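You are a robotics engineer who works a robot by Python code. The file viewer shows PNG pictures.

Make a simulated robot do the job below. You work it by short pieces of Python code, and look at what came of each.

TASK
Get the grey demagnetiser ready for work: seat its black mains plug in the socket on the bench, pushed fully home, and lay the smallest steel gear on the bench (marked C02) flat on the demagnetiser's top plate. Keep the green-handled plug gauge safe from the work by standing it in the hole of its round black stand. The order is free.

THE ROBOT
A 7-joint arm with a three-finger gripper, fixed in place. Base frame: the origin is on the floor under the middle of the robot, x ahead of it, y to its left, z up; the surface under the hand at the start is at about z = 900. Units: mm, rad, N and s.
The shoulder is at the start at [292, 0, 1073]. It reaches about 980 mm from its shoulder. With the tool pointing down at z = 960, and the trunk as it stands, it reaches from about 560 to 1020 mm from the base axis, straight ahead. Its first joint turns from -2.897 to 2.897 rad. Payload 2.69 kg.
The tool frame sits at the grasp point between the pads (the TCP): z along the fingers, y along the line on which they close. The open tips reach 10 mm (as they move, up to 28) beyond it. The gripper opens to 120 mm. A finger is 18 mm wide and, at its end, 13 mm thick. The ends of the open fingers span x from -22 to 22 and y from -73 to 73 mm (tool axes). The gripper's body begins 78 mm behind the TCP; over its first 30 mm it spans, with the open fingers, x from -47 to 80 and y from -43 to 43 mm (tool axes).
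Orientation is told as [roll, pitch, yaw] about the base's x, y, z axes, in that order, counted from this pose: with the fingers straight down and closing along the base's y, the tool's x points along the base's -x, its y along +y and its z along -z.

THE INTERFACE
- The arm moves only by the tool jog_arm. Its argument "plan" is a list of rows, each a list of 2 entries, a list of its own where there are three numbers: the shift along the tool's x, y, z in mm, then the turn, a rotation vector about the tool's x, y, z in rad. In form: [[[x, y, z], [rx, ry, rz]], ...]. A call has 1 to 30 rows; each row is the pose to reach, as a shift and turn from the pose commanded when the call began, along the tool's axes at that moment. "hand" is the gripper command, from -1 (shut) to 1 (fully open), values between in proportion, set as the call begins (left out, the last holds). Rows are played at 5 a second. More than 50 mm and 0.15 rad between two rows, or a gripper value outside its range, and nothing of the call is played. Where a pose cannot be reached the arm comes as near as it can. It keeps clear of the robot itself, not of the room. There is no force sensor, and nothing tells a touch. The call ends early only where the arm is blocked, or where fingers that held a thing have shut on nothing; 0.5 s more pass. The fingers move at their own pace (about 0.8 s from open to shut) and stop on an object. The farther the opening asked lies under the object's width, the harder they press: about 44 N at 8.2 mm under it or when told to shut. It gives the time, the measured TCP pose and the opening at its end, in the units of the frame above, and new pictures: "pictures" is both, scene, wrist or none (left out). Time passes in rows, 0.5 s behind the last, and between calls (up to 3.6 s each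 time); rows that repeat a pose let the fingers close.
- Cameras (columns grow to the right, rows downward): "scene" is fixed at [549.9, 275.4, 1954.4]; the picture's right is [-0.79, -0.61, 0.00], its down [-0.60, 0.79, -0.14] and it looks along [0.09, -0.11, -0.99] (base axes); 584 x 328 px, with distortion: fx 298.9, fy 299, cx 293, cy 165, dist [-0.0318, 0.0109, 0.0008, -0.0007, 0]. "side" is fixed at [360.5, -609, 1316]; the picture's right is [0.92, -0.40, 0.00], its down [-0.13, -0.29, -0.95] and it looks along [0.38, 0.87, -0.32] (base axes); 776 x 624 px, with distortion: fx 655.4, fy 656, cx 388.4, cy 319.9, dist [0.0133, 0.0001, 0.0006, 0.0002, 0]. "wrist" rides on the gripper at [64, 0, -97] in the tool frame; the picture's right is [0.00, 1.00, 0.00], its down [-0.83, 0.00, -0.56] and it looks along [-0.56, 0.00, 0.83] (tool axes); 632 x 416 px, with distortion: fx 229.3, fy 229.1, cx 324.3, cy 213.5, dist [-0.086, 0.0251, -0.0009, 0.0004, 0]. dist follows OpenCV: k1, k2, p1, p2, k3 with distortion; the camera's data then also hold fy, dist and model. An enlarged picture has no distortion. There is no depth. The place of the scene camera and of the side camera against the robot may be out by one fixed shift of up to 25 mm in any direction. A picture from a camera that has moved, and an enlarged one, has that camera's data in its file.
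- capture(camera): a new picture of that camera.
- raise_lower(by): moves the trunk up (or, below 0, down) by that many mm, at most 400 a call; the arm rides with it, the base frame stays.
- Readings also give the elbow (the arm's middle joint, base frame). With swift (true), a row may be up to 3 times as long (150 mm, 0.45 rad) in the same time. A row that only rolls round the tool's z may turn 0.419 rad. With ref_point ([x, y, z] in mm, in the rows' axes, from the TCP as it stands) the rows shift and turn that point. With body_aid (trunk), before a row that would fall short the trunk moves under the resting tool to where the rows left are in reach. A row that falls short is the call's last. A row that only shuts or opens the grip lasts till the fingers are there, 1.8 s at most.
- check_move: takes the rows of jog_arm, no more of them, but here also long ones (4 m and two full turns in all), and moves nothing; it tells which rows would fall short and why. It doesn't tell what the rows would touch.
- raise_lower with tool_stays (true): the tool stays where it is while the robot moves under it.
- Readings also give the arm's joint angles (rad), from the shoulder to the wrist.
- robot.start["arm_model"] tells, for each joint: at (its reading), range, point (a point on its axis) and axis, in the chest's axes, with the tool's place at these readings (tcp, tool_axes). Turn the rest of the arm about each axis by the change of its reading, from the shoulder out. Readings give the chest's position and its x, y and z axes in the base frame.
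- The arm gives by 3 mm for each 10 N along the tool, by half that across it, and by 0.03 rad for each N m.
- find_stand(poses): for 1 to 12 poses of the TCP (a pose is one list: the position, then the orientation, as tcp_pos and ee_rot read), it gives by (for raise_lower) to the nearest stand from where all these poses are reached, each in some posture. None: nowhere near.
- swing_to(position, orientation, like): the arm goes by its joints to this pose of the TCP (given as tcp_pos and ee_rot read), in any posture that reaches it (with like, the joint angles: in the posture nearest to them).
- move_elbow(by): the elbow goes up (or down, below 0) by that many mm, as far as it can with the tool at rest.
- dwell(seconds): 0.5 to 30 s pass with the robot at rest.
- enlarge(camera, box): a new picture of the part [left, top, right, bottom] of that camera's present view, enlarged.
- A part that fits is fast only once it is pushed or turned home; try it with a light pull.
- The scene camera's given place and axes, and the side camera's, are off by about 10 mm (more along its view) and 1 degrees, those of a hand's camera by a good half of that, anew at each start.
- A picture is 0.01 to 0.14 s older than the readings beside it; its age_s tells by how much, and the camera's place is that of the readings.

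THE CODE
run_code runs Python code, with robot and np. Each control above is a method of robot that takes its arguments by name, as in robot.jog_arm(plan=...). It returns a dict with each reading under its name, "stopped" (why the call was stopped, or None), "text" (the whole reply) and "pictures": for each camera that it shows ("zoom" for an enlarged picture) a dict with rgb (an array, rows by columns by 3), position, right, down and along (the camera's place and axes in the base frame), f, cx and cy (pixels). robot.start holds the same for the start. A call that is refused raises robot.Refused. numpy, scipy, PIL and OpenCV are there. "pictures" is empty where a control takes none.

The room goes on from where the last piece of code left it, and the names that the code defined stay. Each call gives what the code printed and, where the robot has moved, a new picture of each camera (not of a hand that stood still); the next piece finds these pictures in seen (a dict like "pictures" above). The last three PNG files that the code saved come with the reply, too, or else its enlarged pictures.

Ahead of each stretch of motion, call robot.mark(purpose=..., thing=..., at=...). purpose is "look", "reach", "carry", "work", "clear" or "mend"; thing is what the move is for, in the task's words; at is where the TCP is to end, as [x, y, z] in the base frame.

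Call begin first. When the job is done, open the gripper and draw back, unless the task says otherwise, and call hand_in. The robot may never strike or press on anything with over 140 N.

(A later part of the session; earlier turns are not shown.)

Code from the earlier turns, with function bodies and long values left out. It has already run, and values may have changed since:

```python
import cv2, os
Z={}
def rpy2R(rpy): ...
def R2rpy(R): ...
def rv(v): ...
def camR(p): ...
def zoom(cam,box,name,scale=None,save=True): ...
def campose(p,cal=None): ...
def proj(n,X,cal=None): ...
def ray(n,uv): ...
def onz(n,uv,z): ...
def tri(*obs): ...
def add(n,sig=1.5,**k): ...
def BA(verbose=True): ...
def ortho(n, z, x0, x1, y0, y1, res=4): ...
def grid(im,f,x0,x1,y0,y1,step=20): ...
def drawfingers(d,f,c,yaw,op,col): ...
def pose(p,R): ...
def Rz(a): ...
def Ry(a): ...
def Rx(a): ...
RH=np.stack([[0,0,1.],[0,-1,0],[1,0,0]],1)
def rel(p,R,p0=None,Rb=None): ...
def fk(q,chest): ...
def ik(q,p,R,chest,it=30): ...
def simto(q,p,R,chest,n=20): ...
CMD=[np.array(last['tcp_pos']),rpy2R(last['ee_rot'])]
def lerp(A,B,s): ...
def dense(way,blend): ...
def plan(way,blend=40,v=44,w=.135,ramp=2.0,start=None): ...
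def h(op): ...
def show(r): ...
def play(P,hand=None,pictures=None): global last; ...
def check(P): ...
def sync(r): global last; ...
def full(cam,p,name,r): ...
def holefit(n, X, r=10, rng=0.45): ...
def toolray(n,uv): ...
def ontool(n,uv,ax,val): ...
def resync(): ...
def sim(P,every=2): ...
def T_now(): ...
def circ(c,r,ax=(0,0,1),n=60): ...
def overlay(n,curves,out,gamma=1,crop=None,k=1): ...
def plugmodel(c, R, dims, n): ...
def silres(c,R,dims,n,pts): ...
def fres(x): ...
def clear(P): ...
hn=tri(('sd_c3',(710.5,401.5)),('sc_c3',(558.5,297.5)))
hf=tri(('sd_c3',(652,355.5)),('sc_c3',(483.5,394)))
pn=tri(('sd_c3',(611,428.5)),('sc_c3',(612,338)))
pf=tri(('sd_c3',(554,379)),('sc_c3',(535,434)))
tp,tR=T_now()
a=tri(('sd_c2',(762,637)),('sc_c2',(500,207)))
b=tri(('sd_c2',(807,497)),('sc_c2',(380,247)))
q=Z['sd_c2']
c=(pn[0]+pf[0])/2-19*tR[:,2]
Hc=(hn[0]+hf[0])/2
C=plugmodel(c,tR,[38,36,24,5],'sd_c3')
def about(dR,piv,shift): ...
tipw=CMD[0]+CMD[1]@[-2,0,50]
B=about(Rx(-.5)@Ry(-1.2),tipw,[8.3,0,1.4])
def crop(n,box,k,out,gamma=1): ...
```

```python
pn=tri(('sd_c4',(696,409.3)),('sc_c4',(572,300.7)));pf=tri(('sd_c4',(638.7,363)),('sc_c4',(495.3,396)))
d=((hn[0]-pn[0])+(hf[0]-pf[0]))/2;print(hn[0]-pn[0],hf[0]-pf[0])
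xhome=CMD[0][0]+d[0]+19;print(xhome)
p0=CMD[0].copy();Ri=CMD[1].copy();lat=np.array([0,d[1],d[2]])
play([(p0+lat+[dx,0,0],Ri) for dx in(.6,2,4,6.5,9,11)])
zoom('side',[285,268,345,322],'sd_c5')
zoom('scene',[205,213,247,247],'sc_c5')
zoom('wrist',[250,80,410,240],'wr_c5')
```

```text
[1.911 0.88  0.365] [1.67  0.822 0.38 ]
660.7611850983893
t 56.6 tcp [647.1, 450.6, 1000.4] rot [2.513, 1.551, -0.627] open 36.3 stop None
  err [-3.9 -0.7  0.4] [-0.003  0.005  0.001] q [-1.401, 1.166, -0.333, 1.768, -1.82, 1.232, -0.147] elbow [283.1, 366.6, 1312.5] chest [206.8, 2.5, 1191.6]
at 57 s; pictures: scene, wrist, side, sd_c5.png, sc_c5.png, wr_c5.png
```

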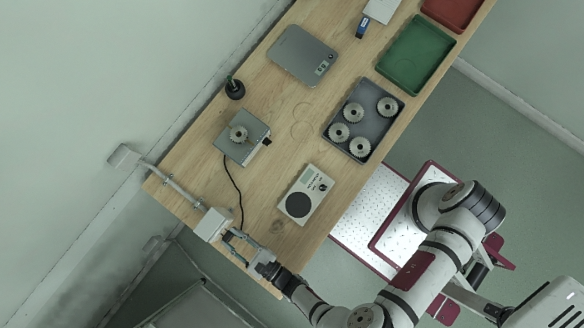

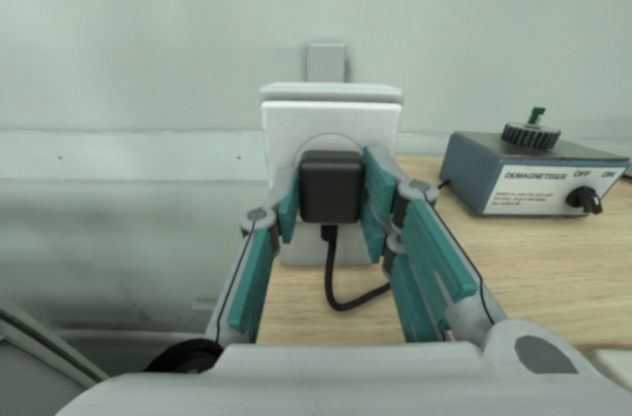

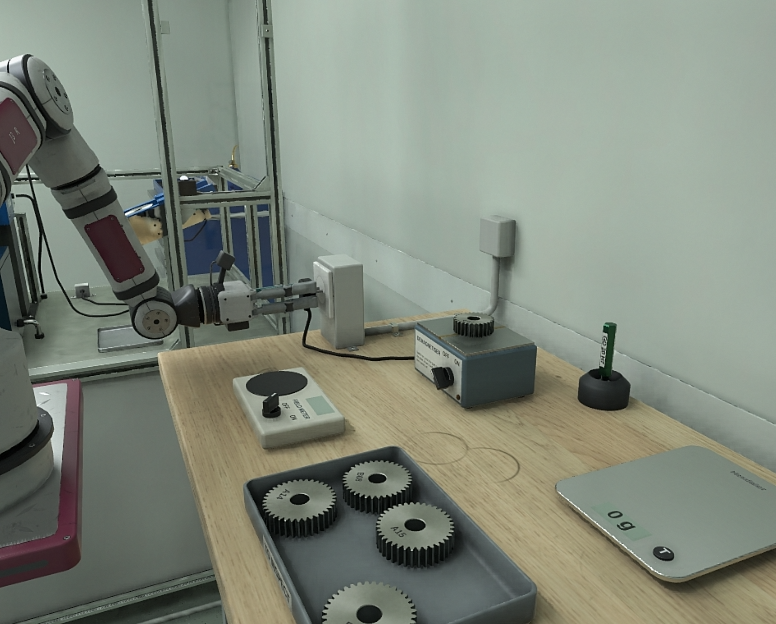

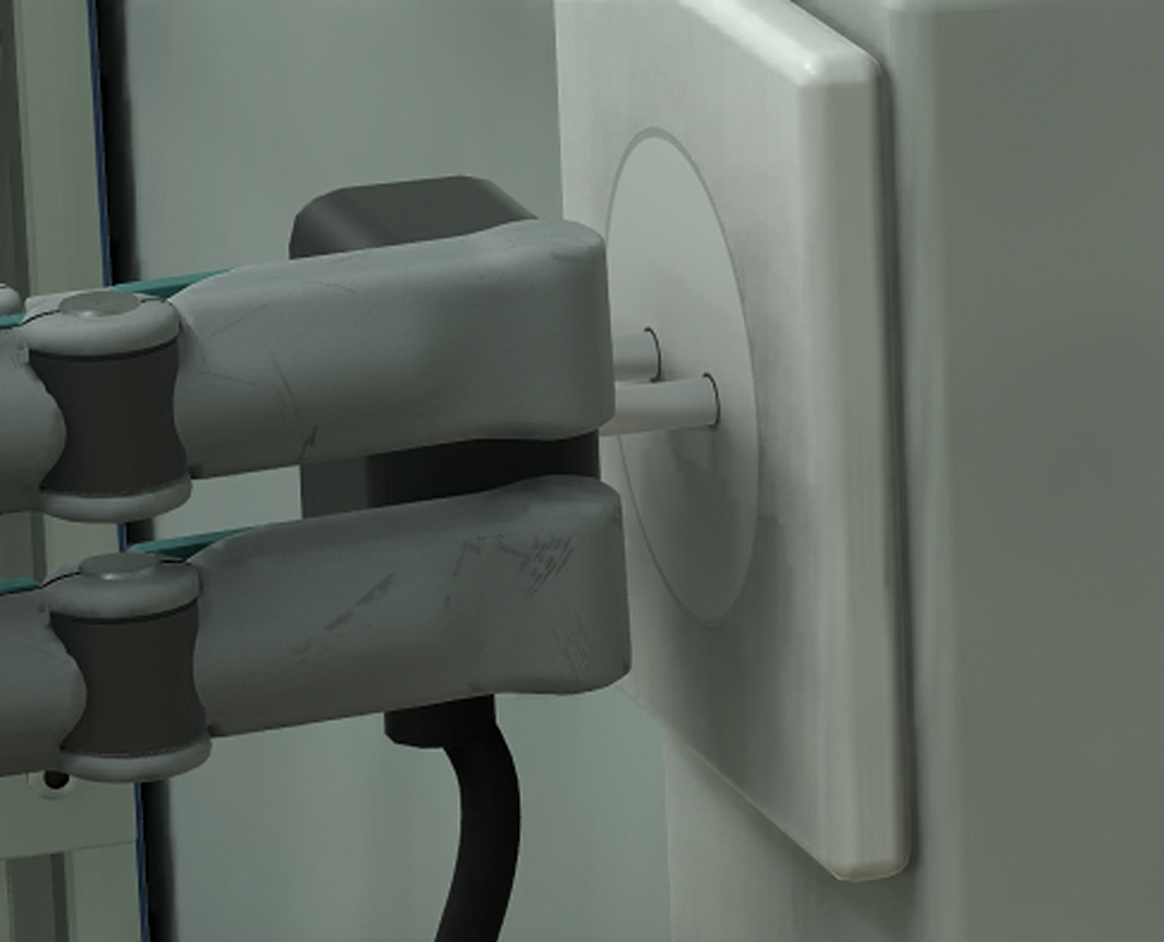

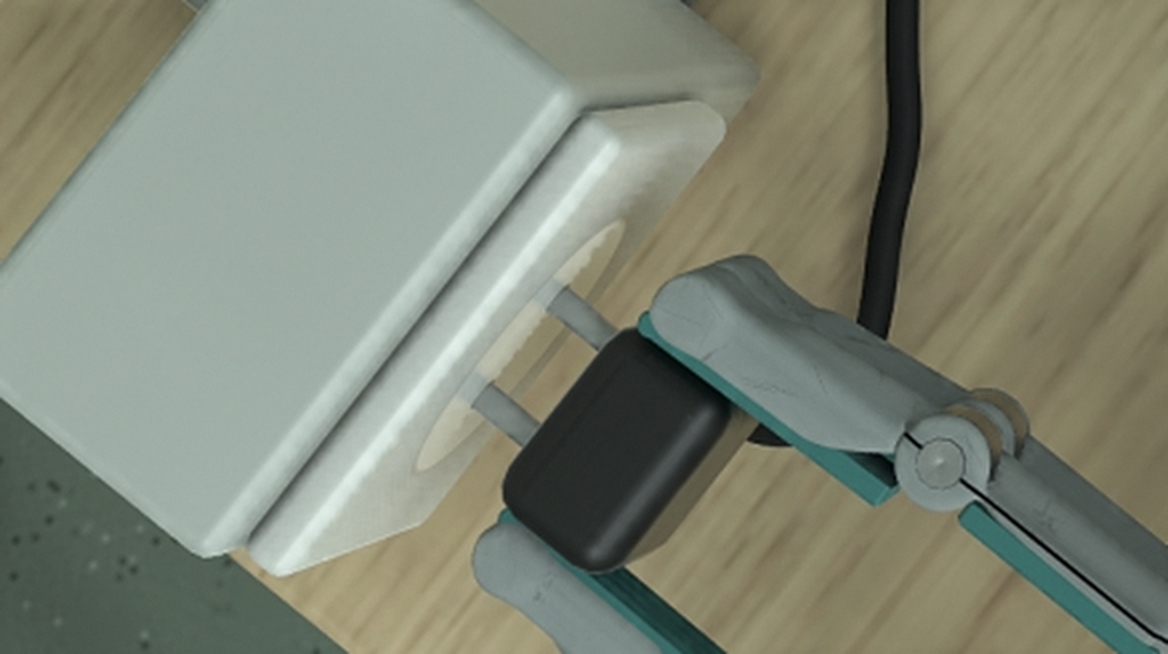

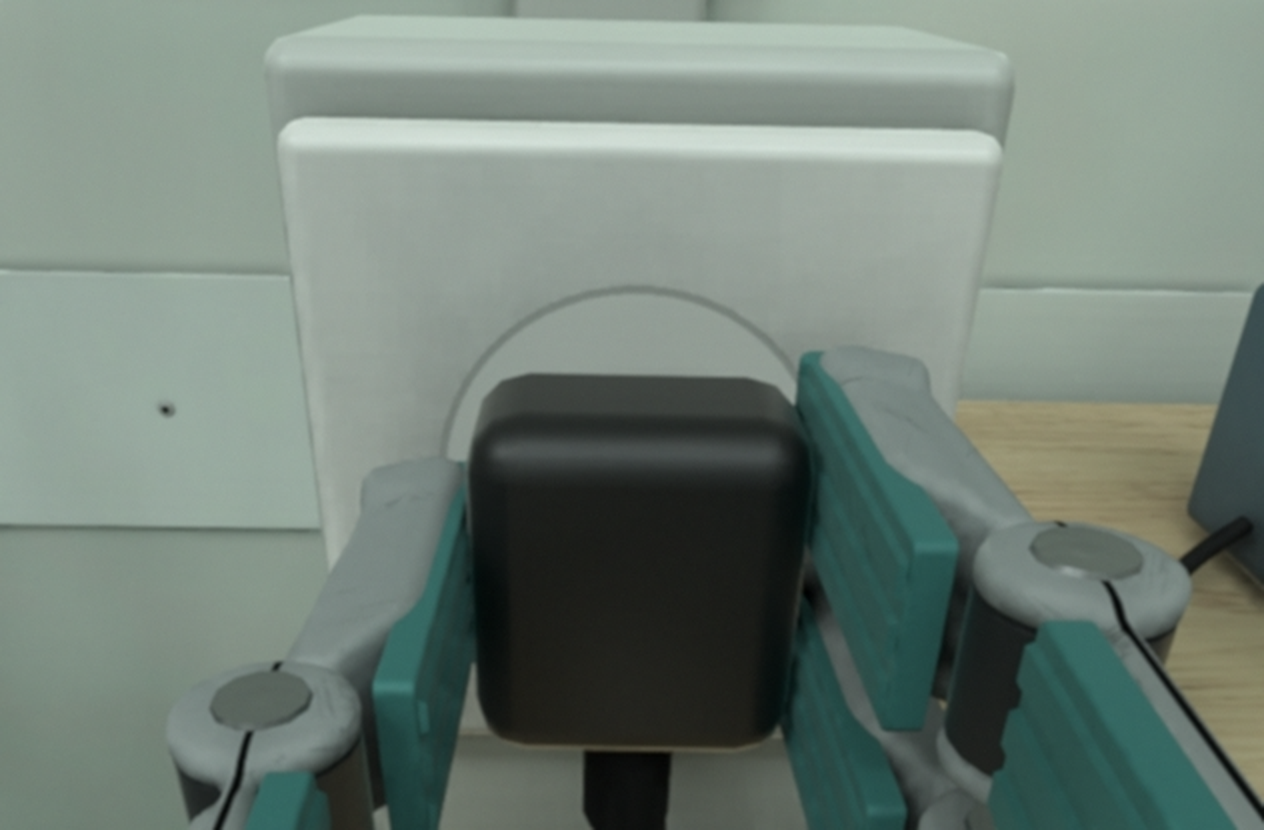

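```python
p0=CMD[0].copy()
play(plan([(np.r_[xhome+11,p0[1:]],Ri)],v=3.5,ramp=1))
zoom('side',[285,268,345,322],'sd_c6')
zoom('scene',[205,213,247,247],'sc_c6')
zoom('wrist',[250,80,410,240],'wr_c6')
```

```text
t 58.1 tcp [660.2, 450.3, 999.8] rot [2.664, 1.546, -0.478] open 36.3 stop None
  err [-11.6  -1.   -0.2] [-0.003 -0.001 -0.001] q [-1.382, 1.18, -0.344, 1.742, -1.834, 1.22, -0.15] elbow [288.7, 368.4, 1305.9] chest [206.6, 1.0, 1191.0]
at 58 s; pictures: scene, wrist, side, sd_c6.png, sc_c6.png, wr_c6.png
```

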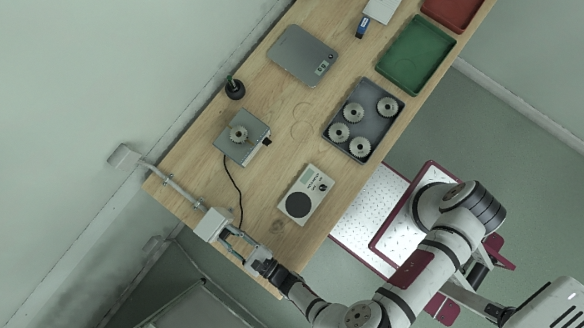

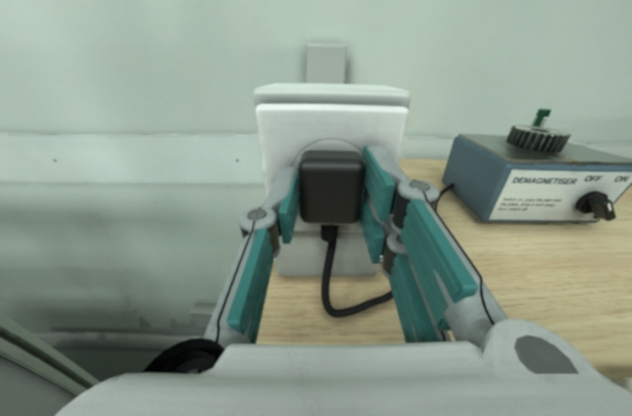

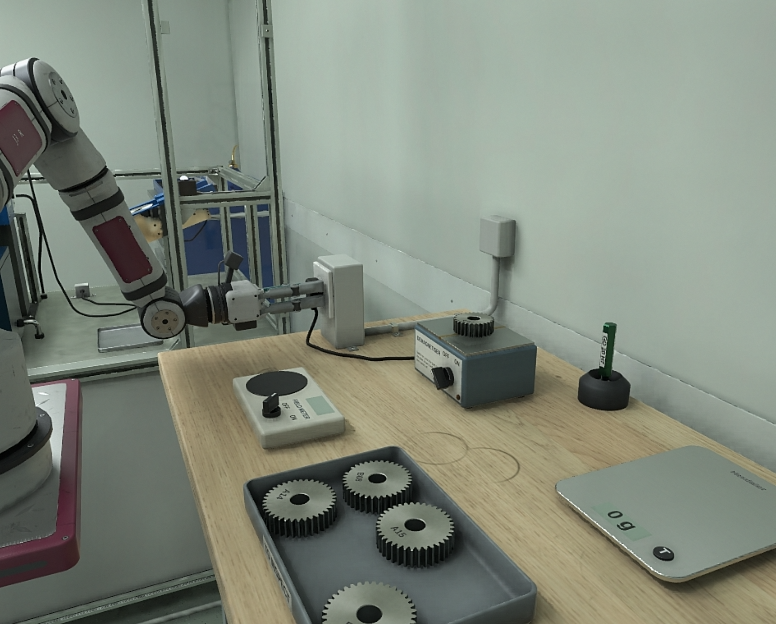

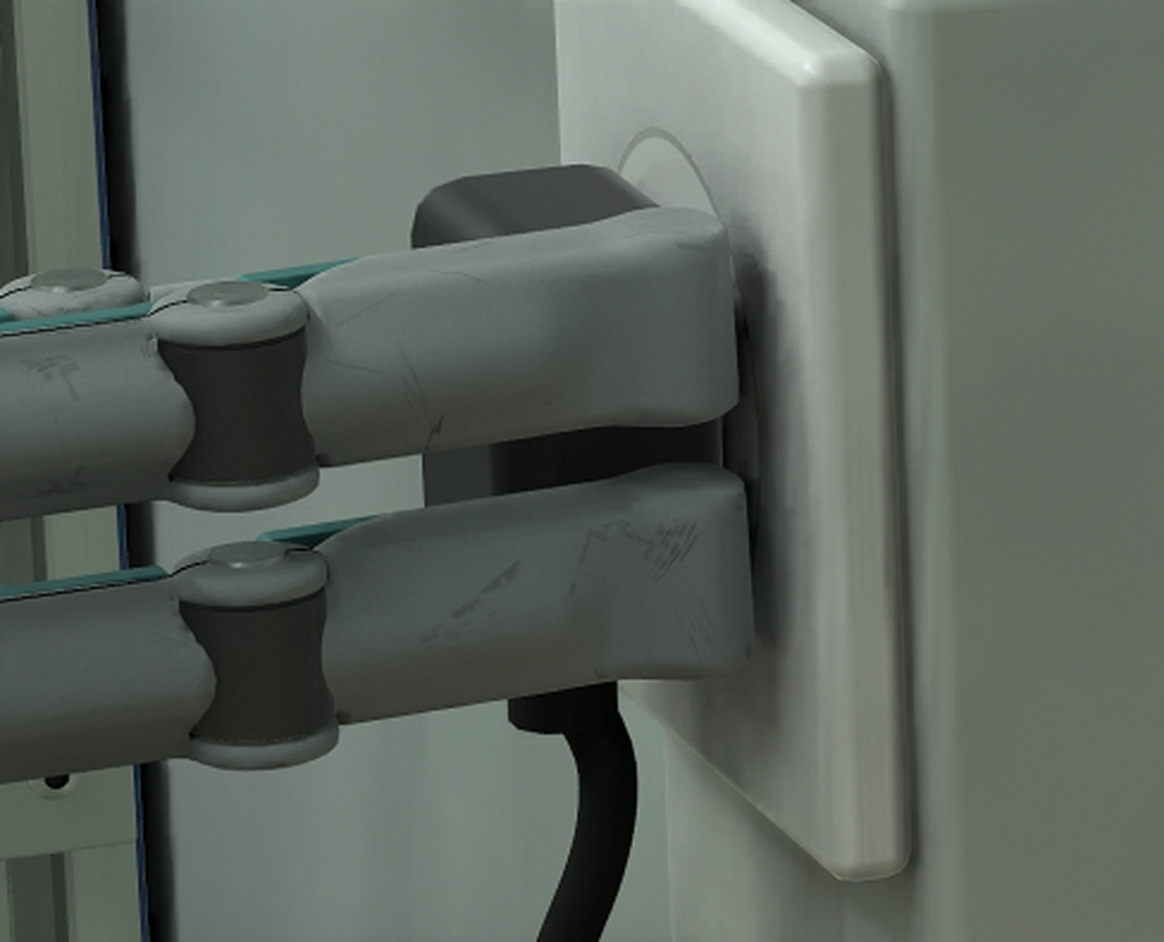

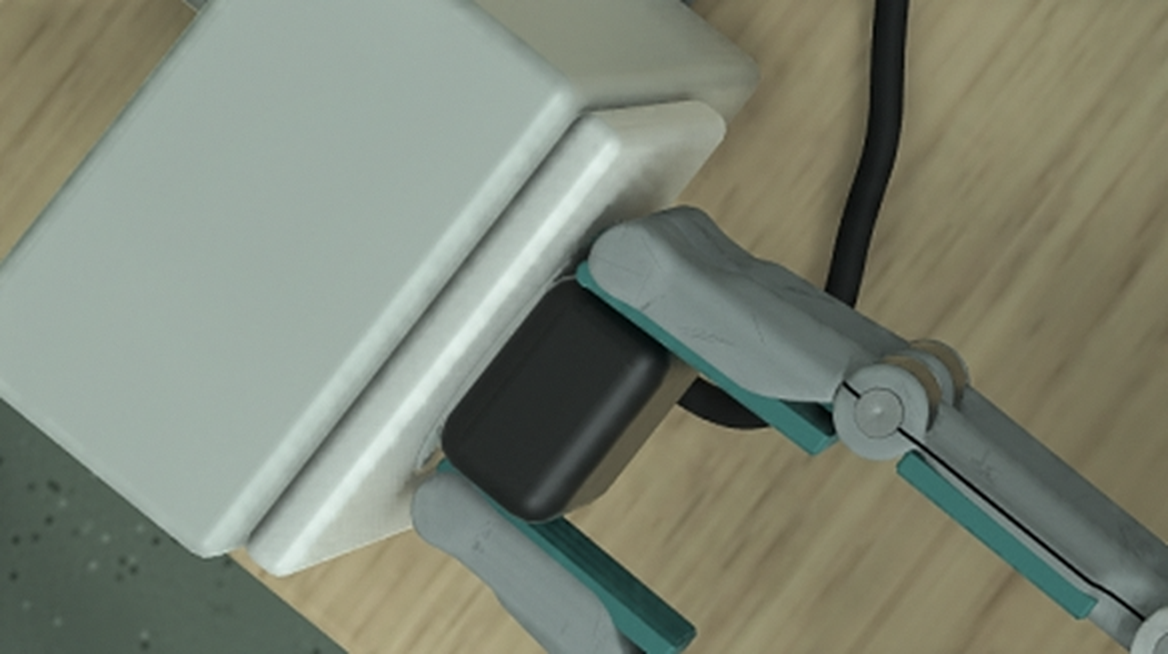

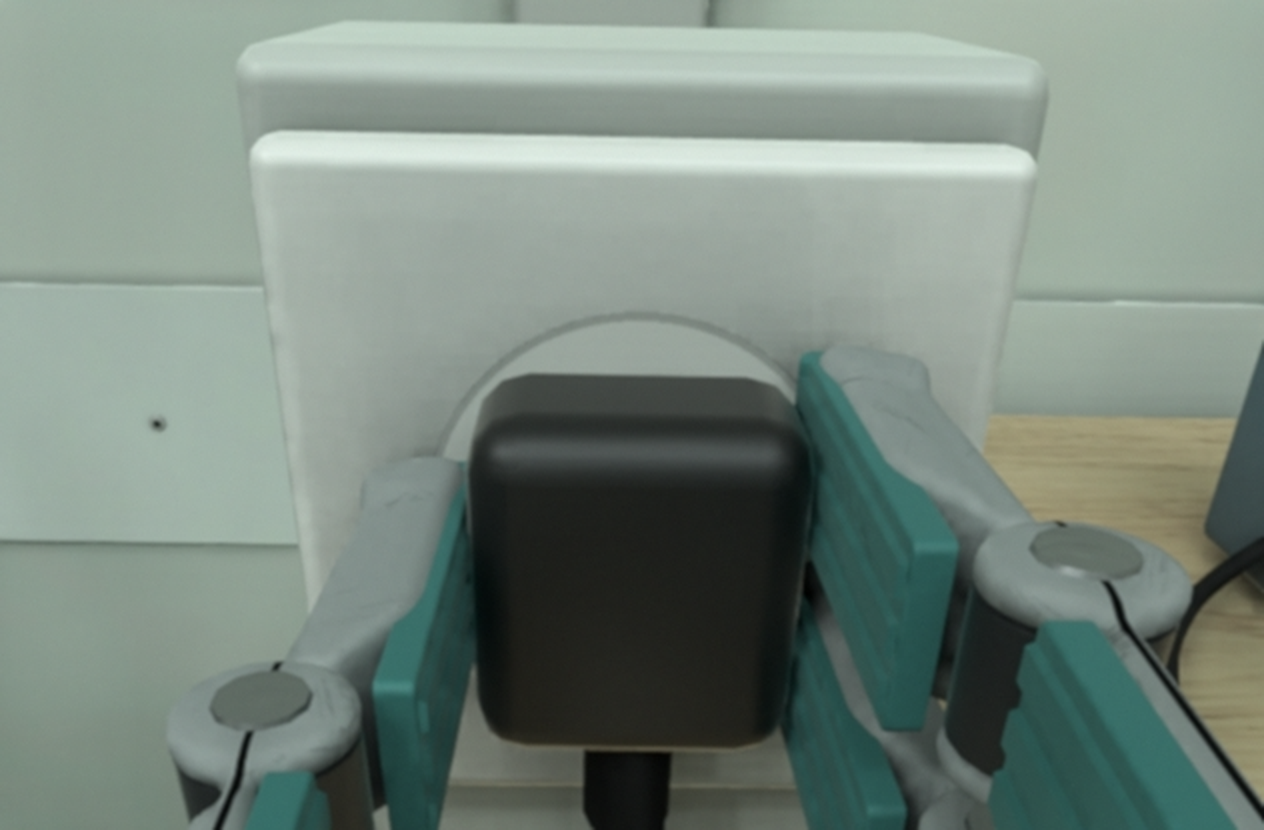

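```python
def shift(a,b,box,guess=(0,0),m=30):
    s=Z[a]['scale'];x0,y0,x1,y1=[int(v/s) for v in box];gx,gy=[int(v/s) for v in guess];k=4
    up=lambda im:cv2.resize(im.astype('f4').mean(2),None,fx=k,fy=k,interpolation=cv2.INTER_CUBIC)
    T=up(Z[a]['rgb'][y0:y1,x0:x1]);I=up(Z[b]['rgb'][y0+gy-m:y1+gy+m,x0+gx-m:x1+gx+m])
    r=cv2.matchTemplate(I,T,cv2.TM_CCOEFF_NORMED);_,v,_,l=cv2.minMaxLoc(r);return (np.array(l)/k-m+[gx,gy])*s,round(v,2)
sc=proj('sd_c6',[670,460,1015])-proj('sd_c6',[669,460,1015]);print('px/mm',sc)
s,v=shift('sd_c3','sd_c6',(150,210,420,540),(281,-40));print('travel from 29.5 mm out:',s,v,s[0]/sc[0])
p0=CMD[0].copy()
play([(np.r_[x,p0[1:]],Ri) for x in(666,661,658.6)])
zoom('side',[285,268,345,322],'sd_c7')
s,v=shift('sd_c6','sd_c7',(400,150,620,235));print('moved in pull',s,v,s[0]/sc[0])
```

```text
px/mm [ 9.612 -1.103]
travel from 29.5 mm out: [278.25  -40.125] 0.97 28.94899395726571
t 58.9 tcp [660.2, 450.2, 999.9] rot [2.581, 1.549, -0.558] open 36.3 stop None
  err [ 1.6 -1.1 -0.1] [-0.003  0.003  0.003] q [-1.386, 1.173, -0.344, 1.752, -1.834, 1.22, -0.147] elbow [290.1, 367.4, 1311.9] chest [208.4, 1.7, 1191.0]
moved in pull [ 0.   -0.75] 1.0 0.0
at 59 s; pictures: scene, wrist, side, sd_c7.png
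```

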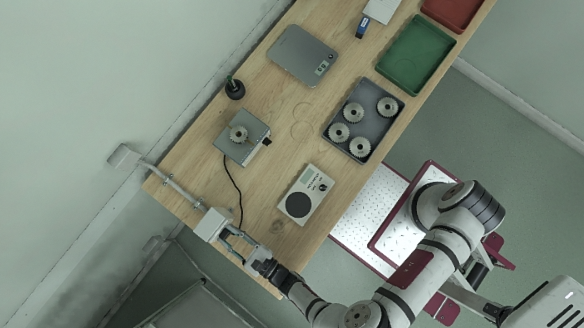

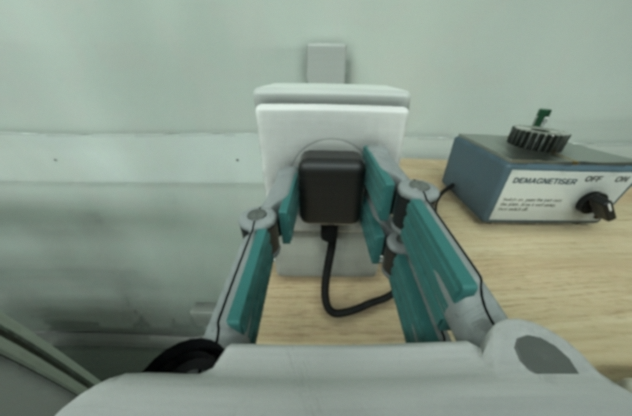

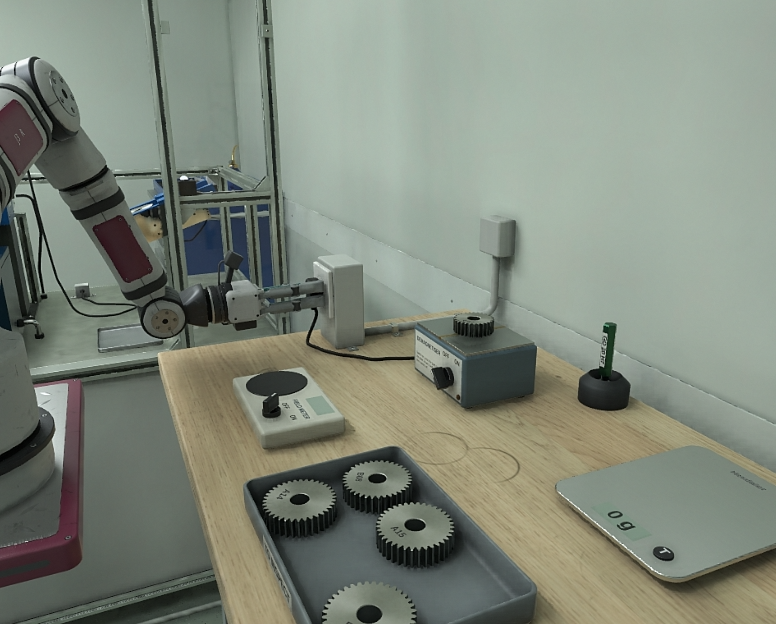

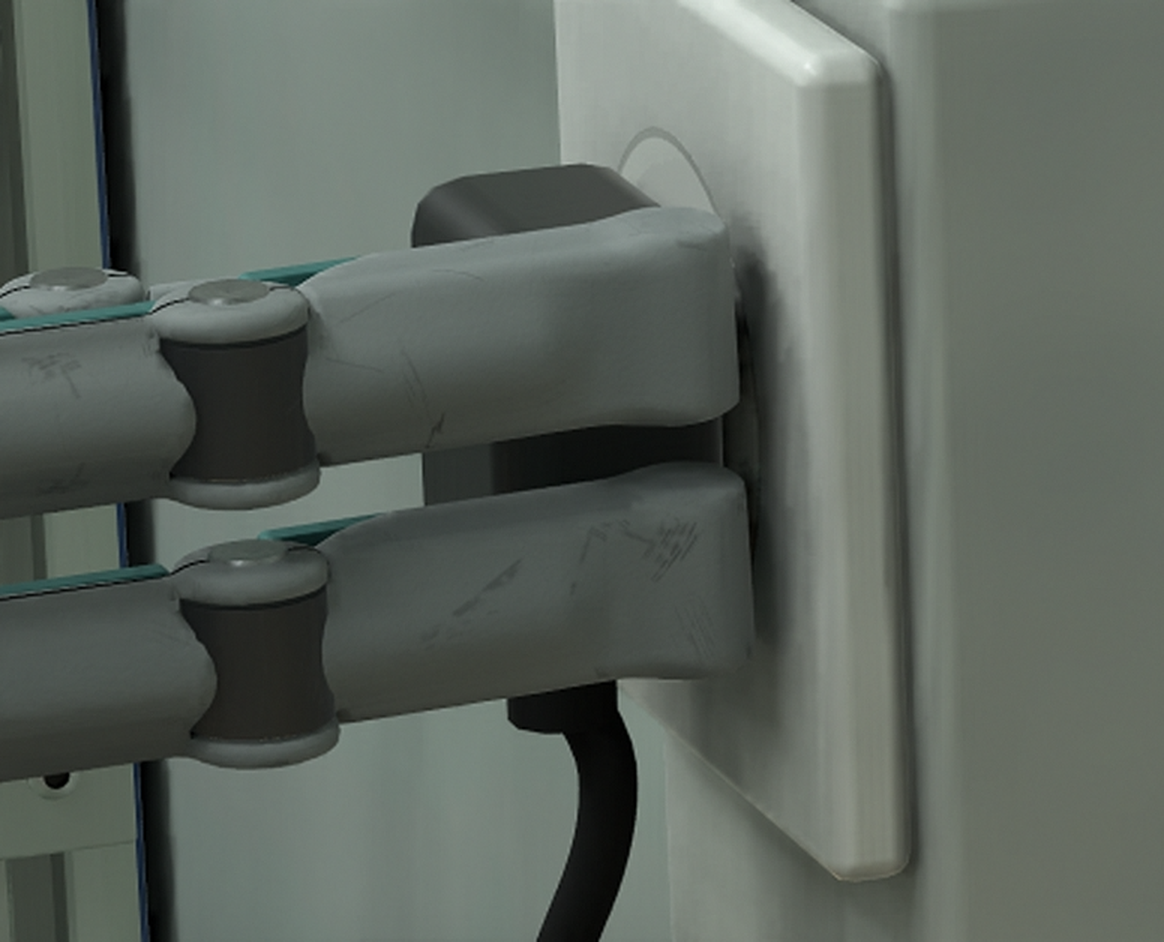

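```python
zoom('scene',[205,213,247,247],'sc_c7')
overlay('sd_c7',plugmodel(Hc,RH,[38.4,35.8,24,5.3],'sd_c7')[:1],'o1.png',.6,(350,100,850,700),1.7)
overlay('sc_c7',plugmodel(Hc,RH,[38.4,35.8,24,5.3],'sc_c7')[:1],'o2.png',.6,(380,220,760,560),2.5)
```

```text
at 59 s; pictures: sc_c7.png, o1.png, o2.png
```

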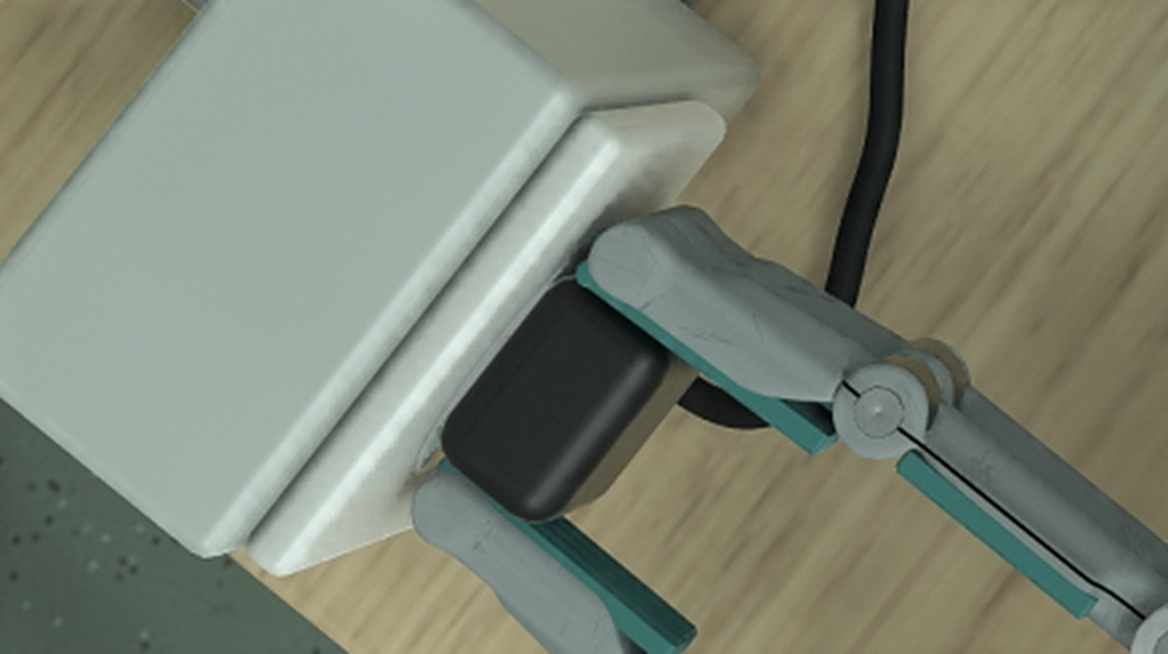

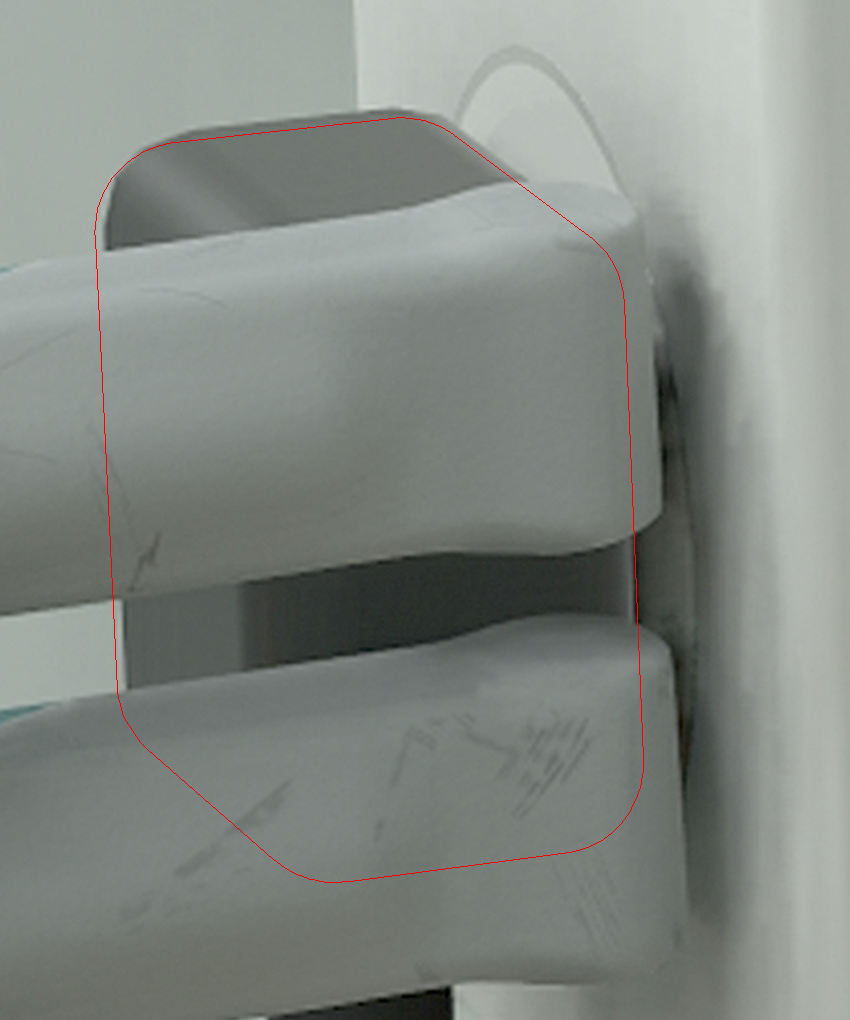

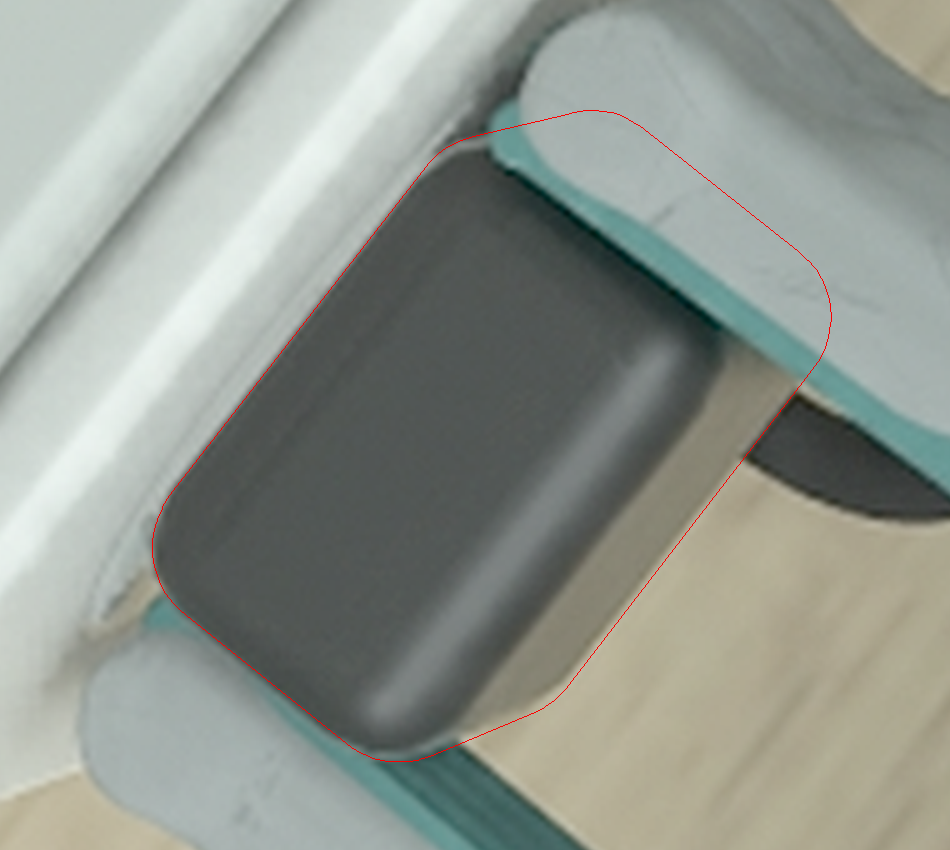

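```python
robot.mark(purpose='clear',thing='black mains plug',at=[590,450,1055])
p0=np.r_[661,CMD[0][1:]]
P=[(p0,Ri),(p0,Ri)]+plan([(p0+[-45,0,4],Ri),([590,450,1055],Ri)],blend=20,v=26,ramp=2,start=(p0,Ri))
if check(P).startswith('every'): play(P,hand=1)
zoom('side',[285,268,345,322],'sd_c8')
s,v=shift('sd_c7','sd_c8',(400,150,620,205));print('plug moved since release',s,v)
zoom('side',[280,240,650,430],'sd_end')
zoom('scene',[180,60,420,260],'sc_end')
for n,ref,box in [('sd_gears2','sd_gears',[240,440,470,624]),('sd_demag2','sd_demag',[400,300,550,420])]: zoom('side',box,n,save=False)
for nm,b in [('A14',(200,240,400,370)),('B08',(580,150,780,260)),('A15',(760,380,980,510)),('B07',(560,760,760,890)),('tray',(50,150,300,230))]: print(nm,shift('sd_gears','sd_gears2',b,m=25))
print('demag',shift('sd_demag','sd_demag2',(220,380,560,820)))
```

```text
8 rows; every row is in reach
t 60.8 tcp [589.2, 449.5, 1054.7] rot [2.65, 1.549, -0.487] open 119.8 stop None
  err [-0.8 -0.5 -0.3] [-0.002  0.002  0.004] q [-1.501, 1.011, -0.309, 1.913, -1.759, 1.286, -0.188] elbow [246.0, 350.0, 1371.3] chest [208.0, 1.7, 1191.5]
plug moved since release [0.    0.375] 1.0
A14 (array([0., 0.]), 0.99)
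B08 (array([0., 0.]), 1.0)
A15 (array([0., 0.]), 1.0)
B07 (array([0., 0.]), 1.0)
tray (array([0., 0.]), 1.0)
demag (array([0., 0.]), 0.99)
at 61 s; pictures: scene, wrist, side, sd_c8.png, sd_end.png, sc_end.png
```

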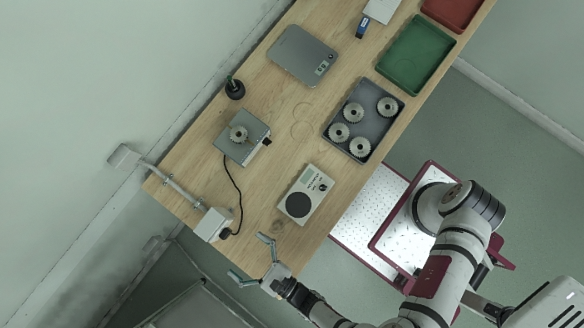

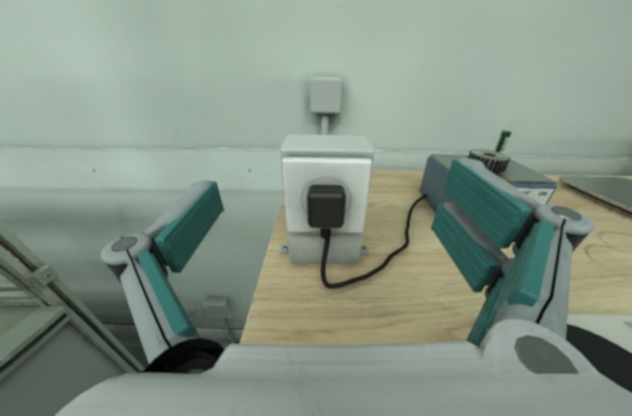

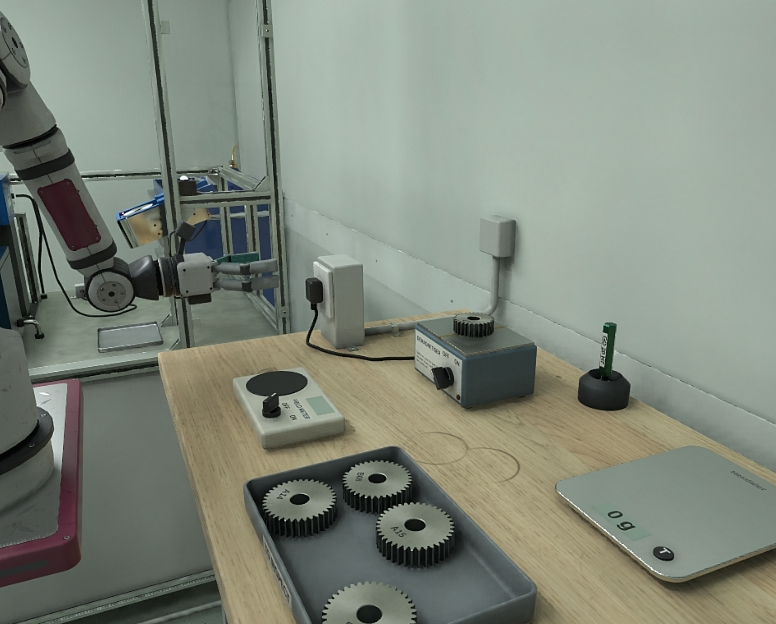

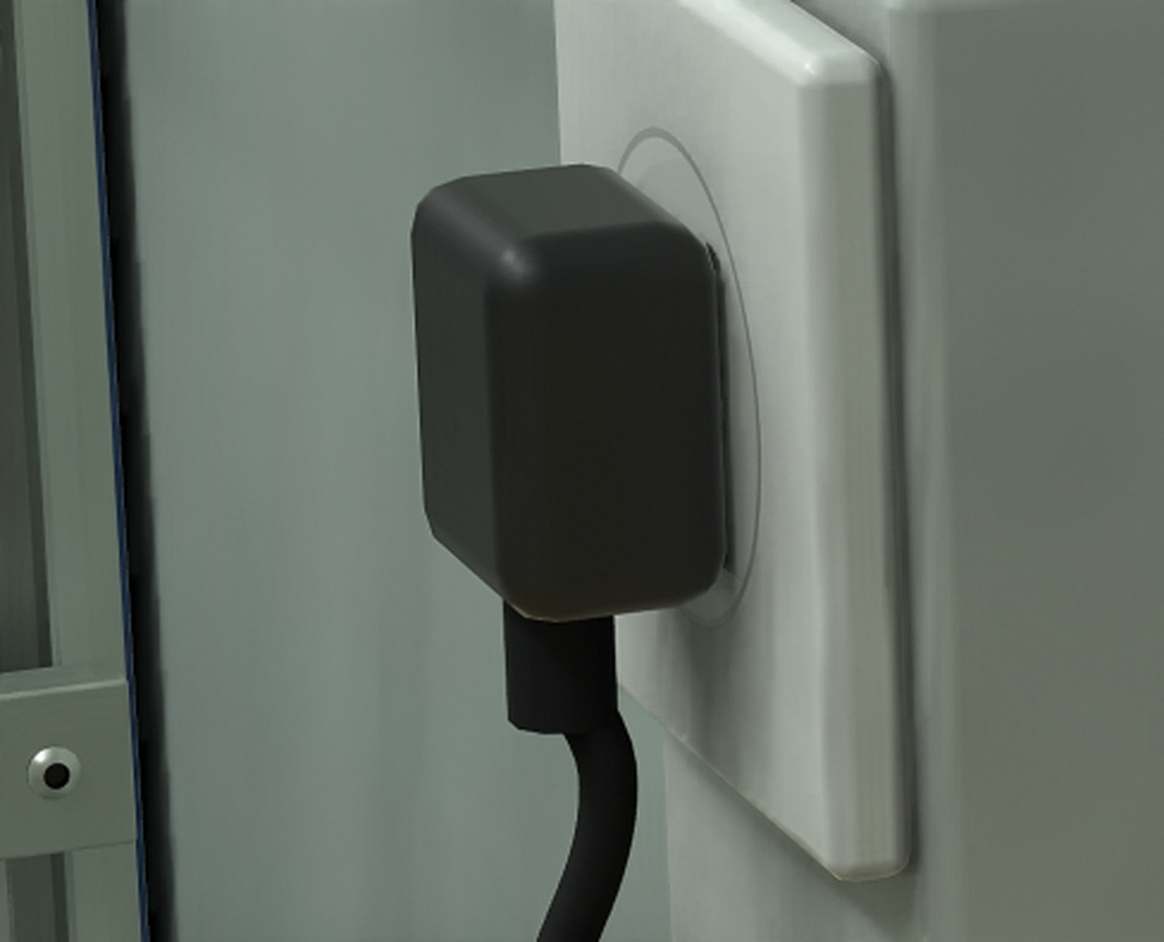

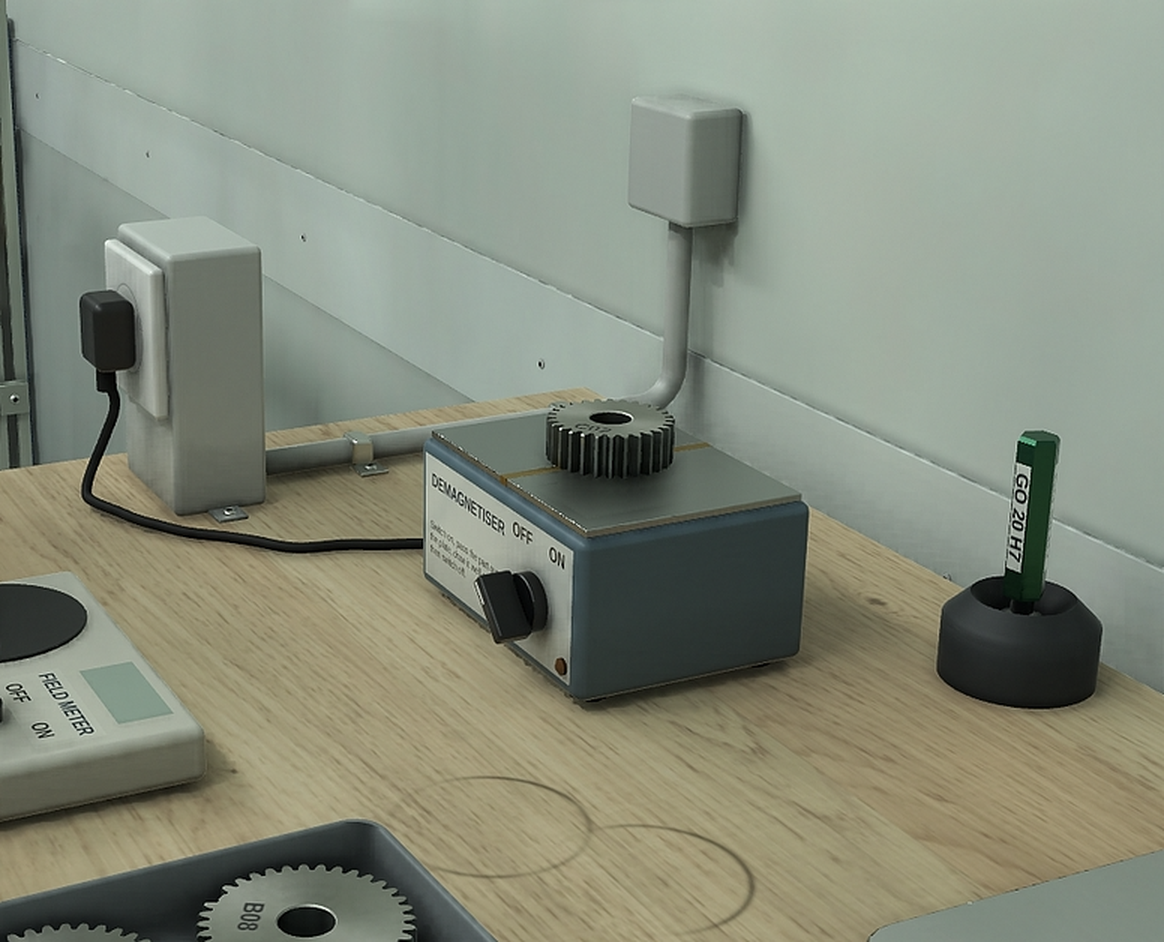

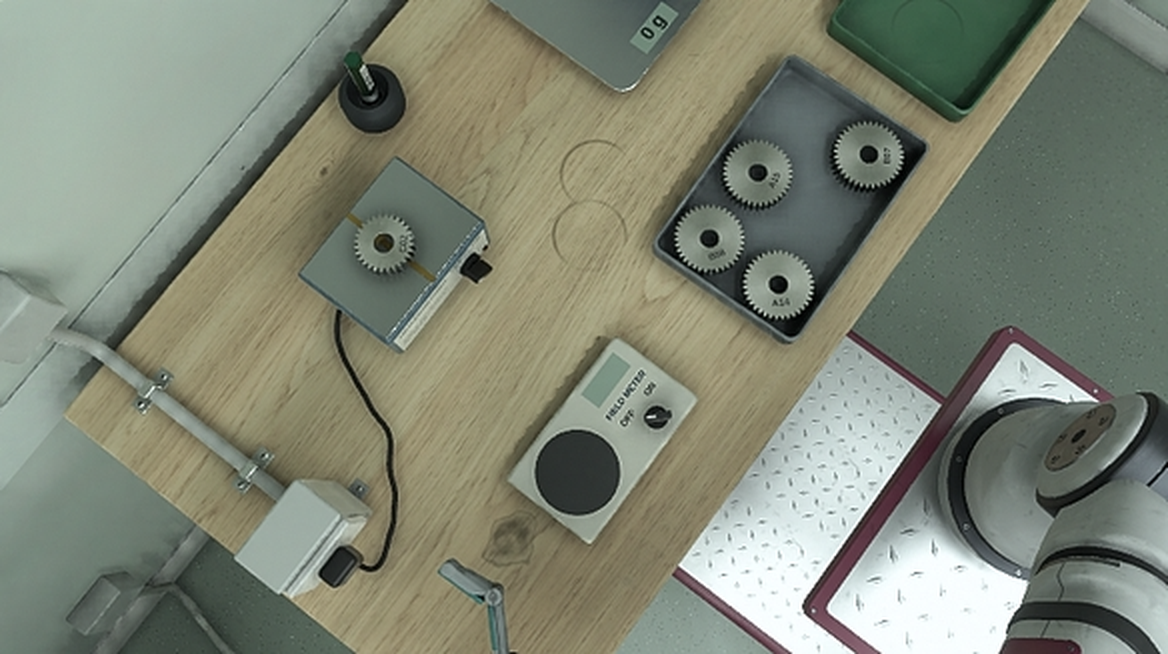

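Request:
hand_in()

```text
Handed in.
```

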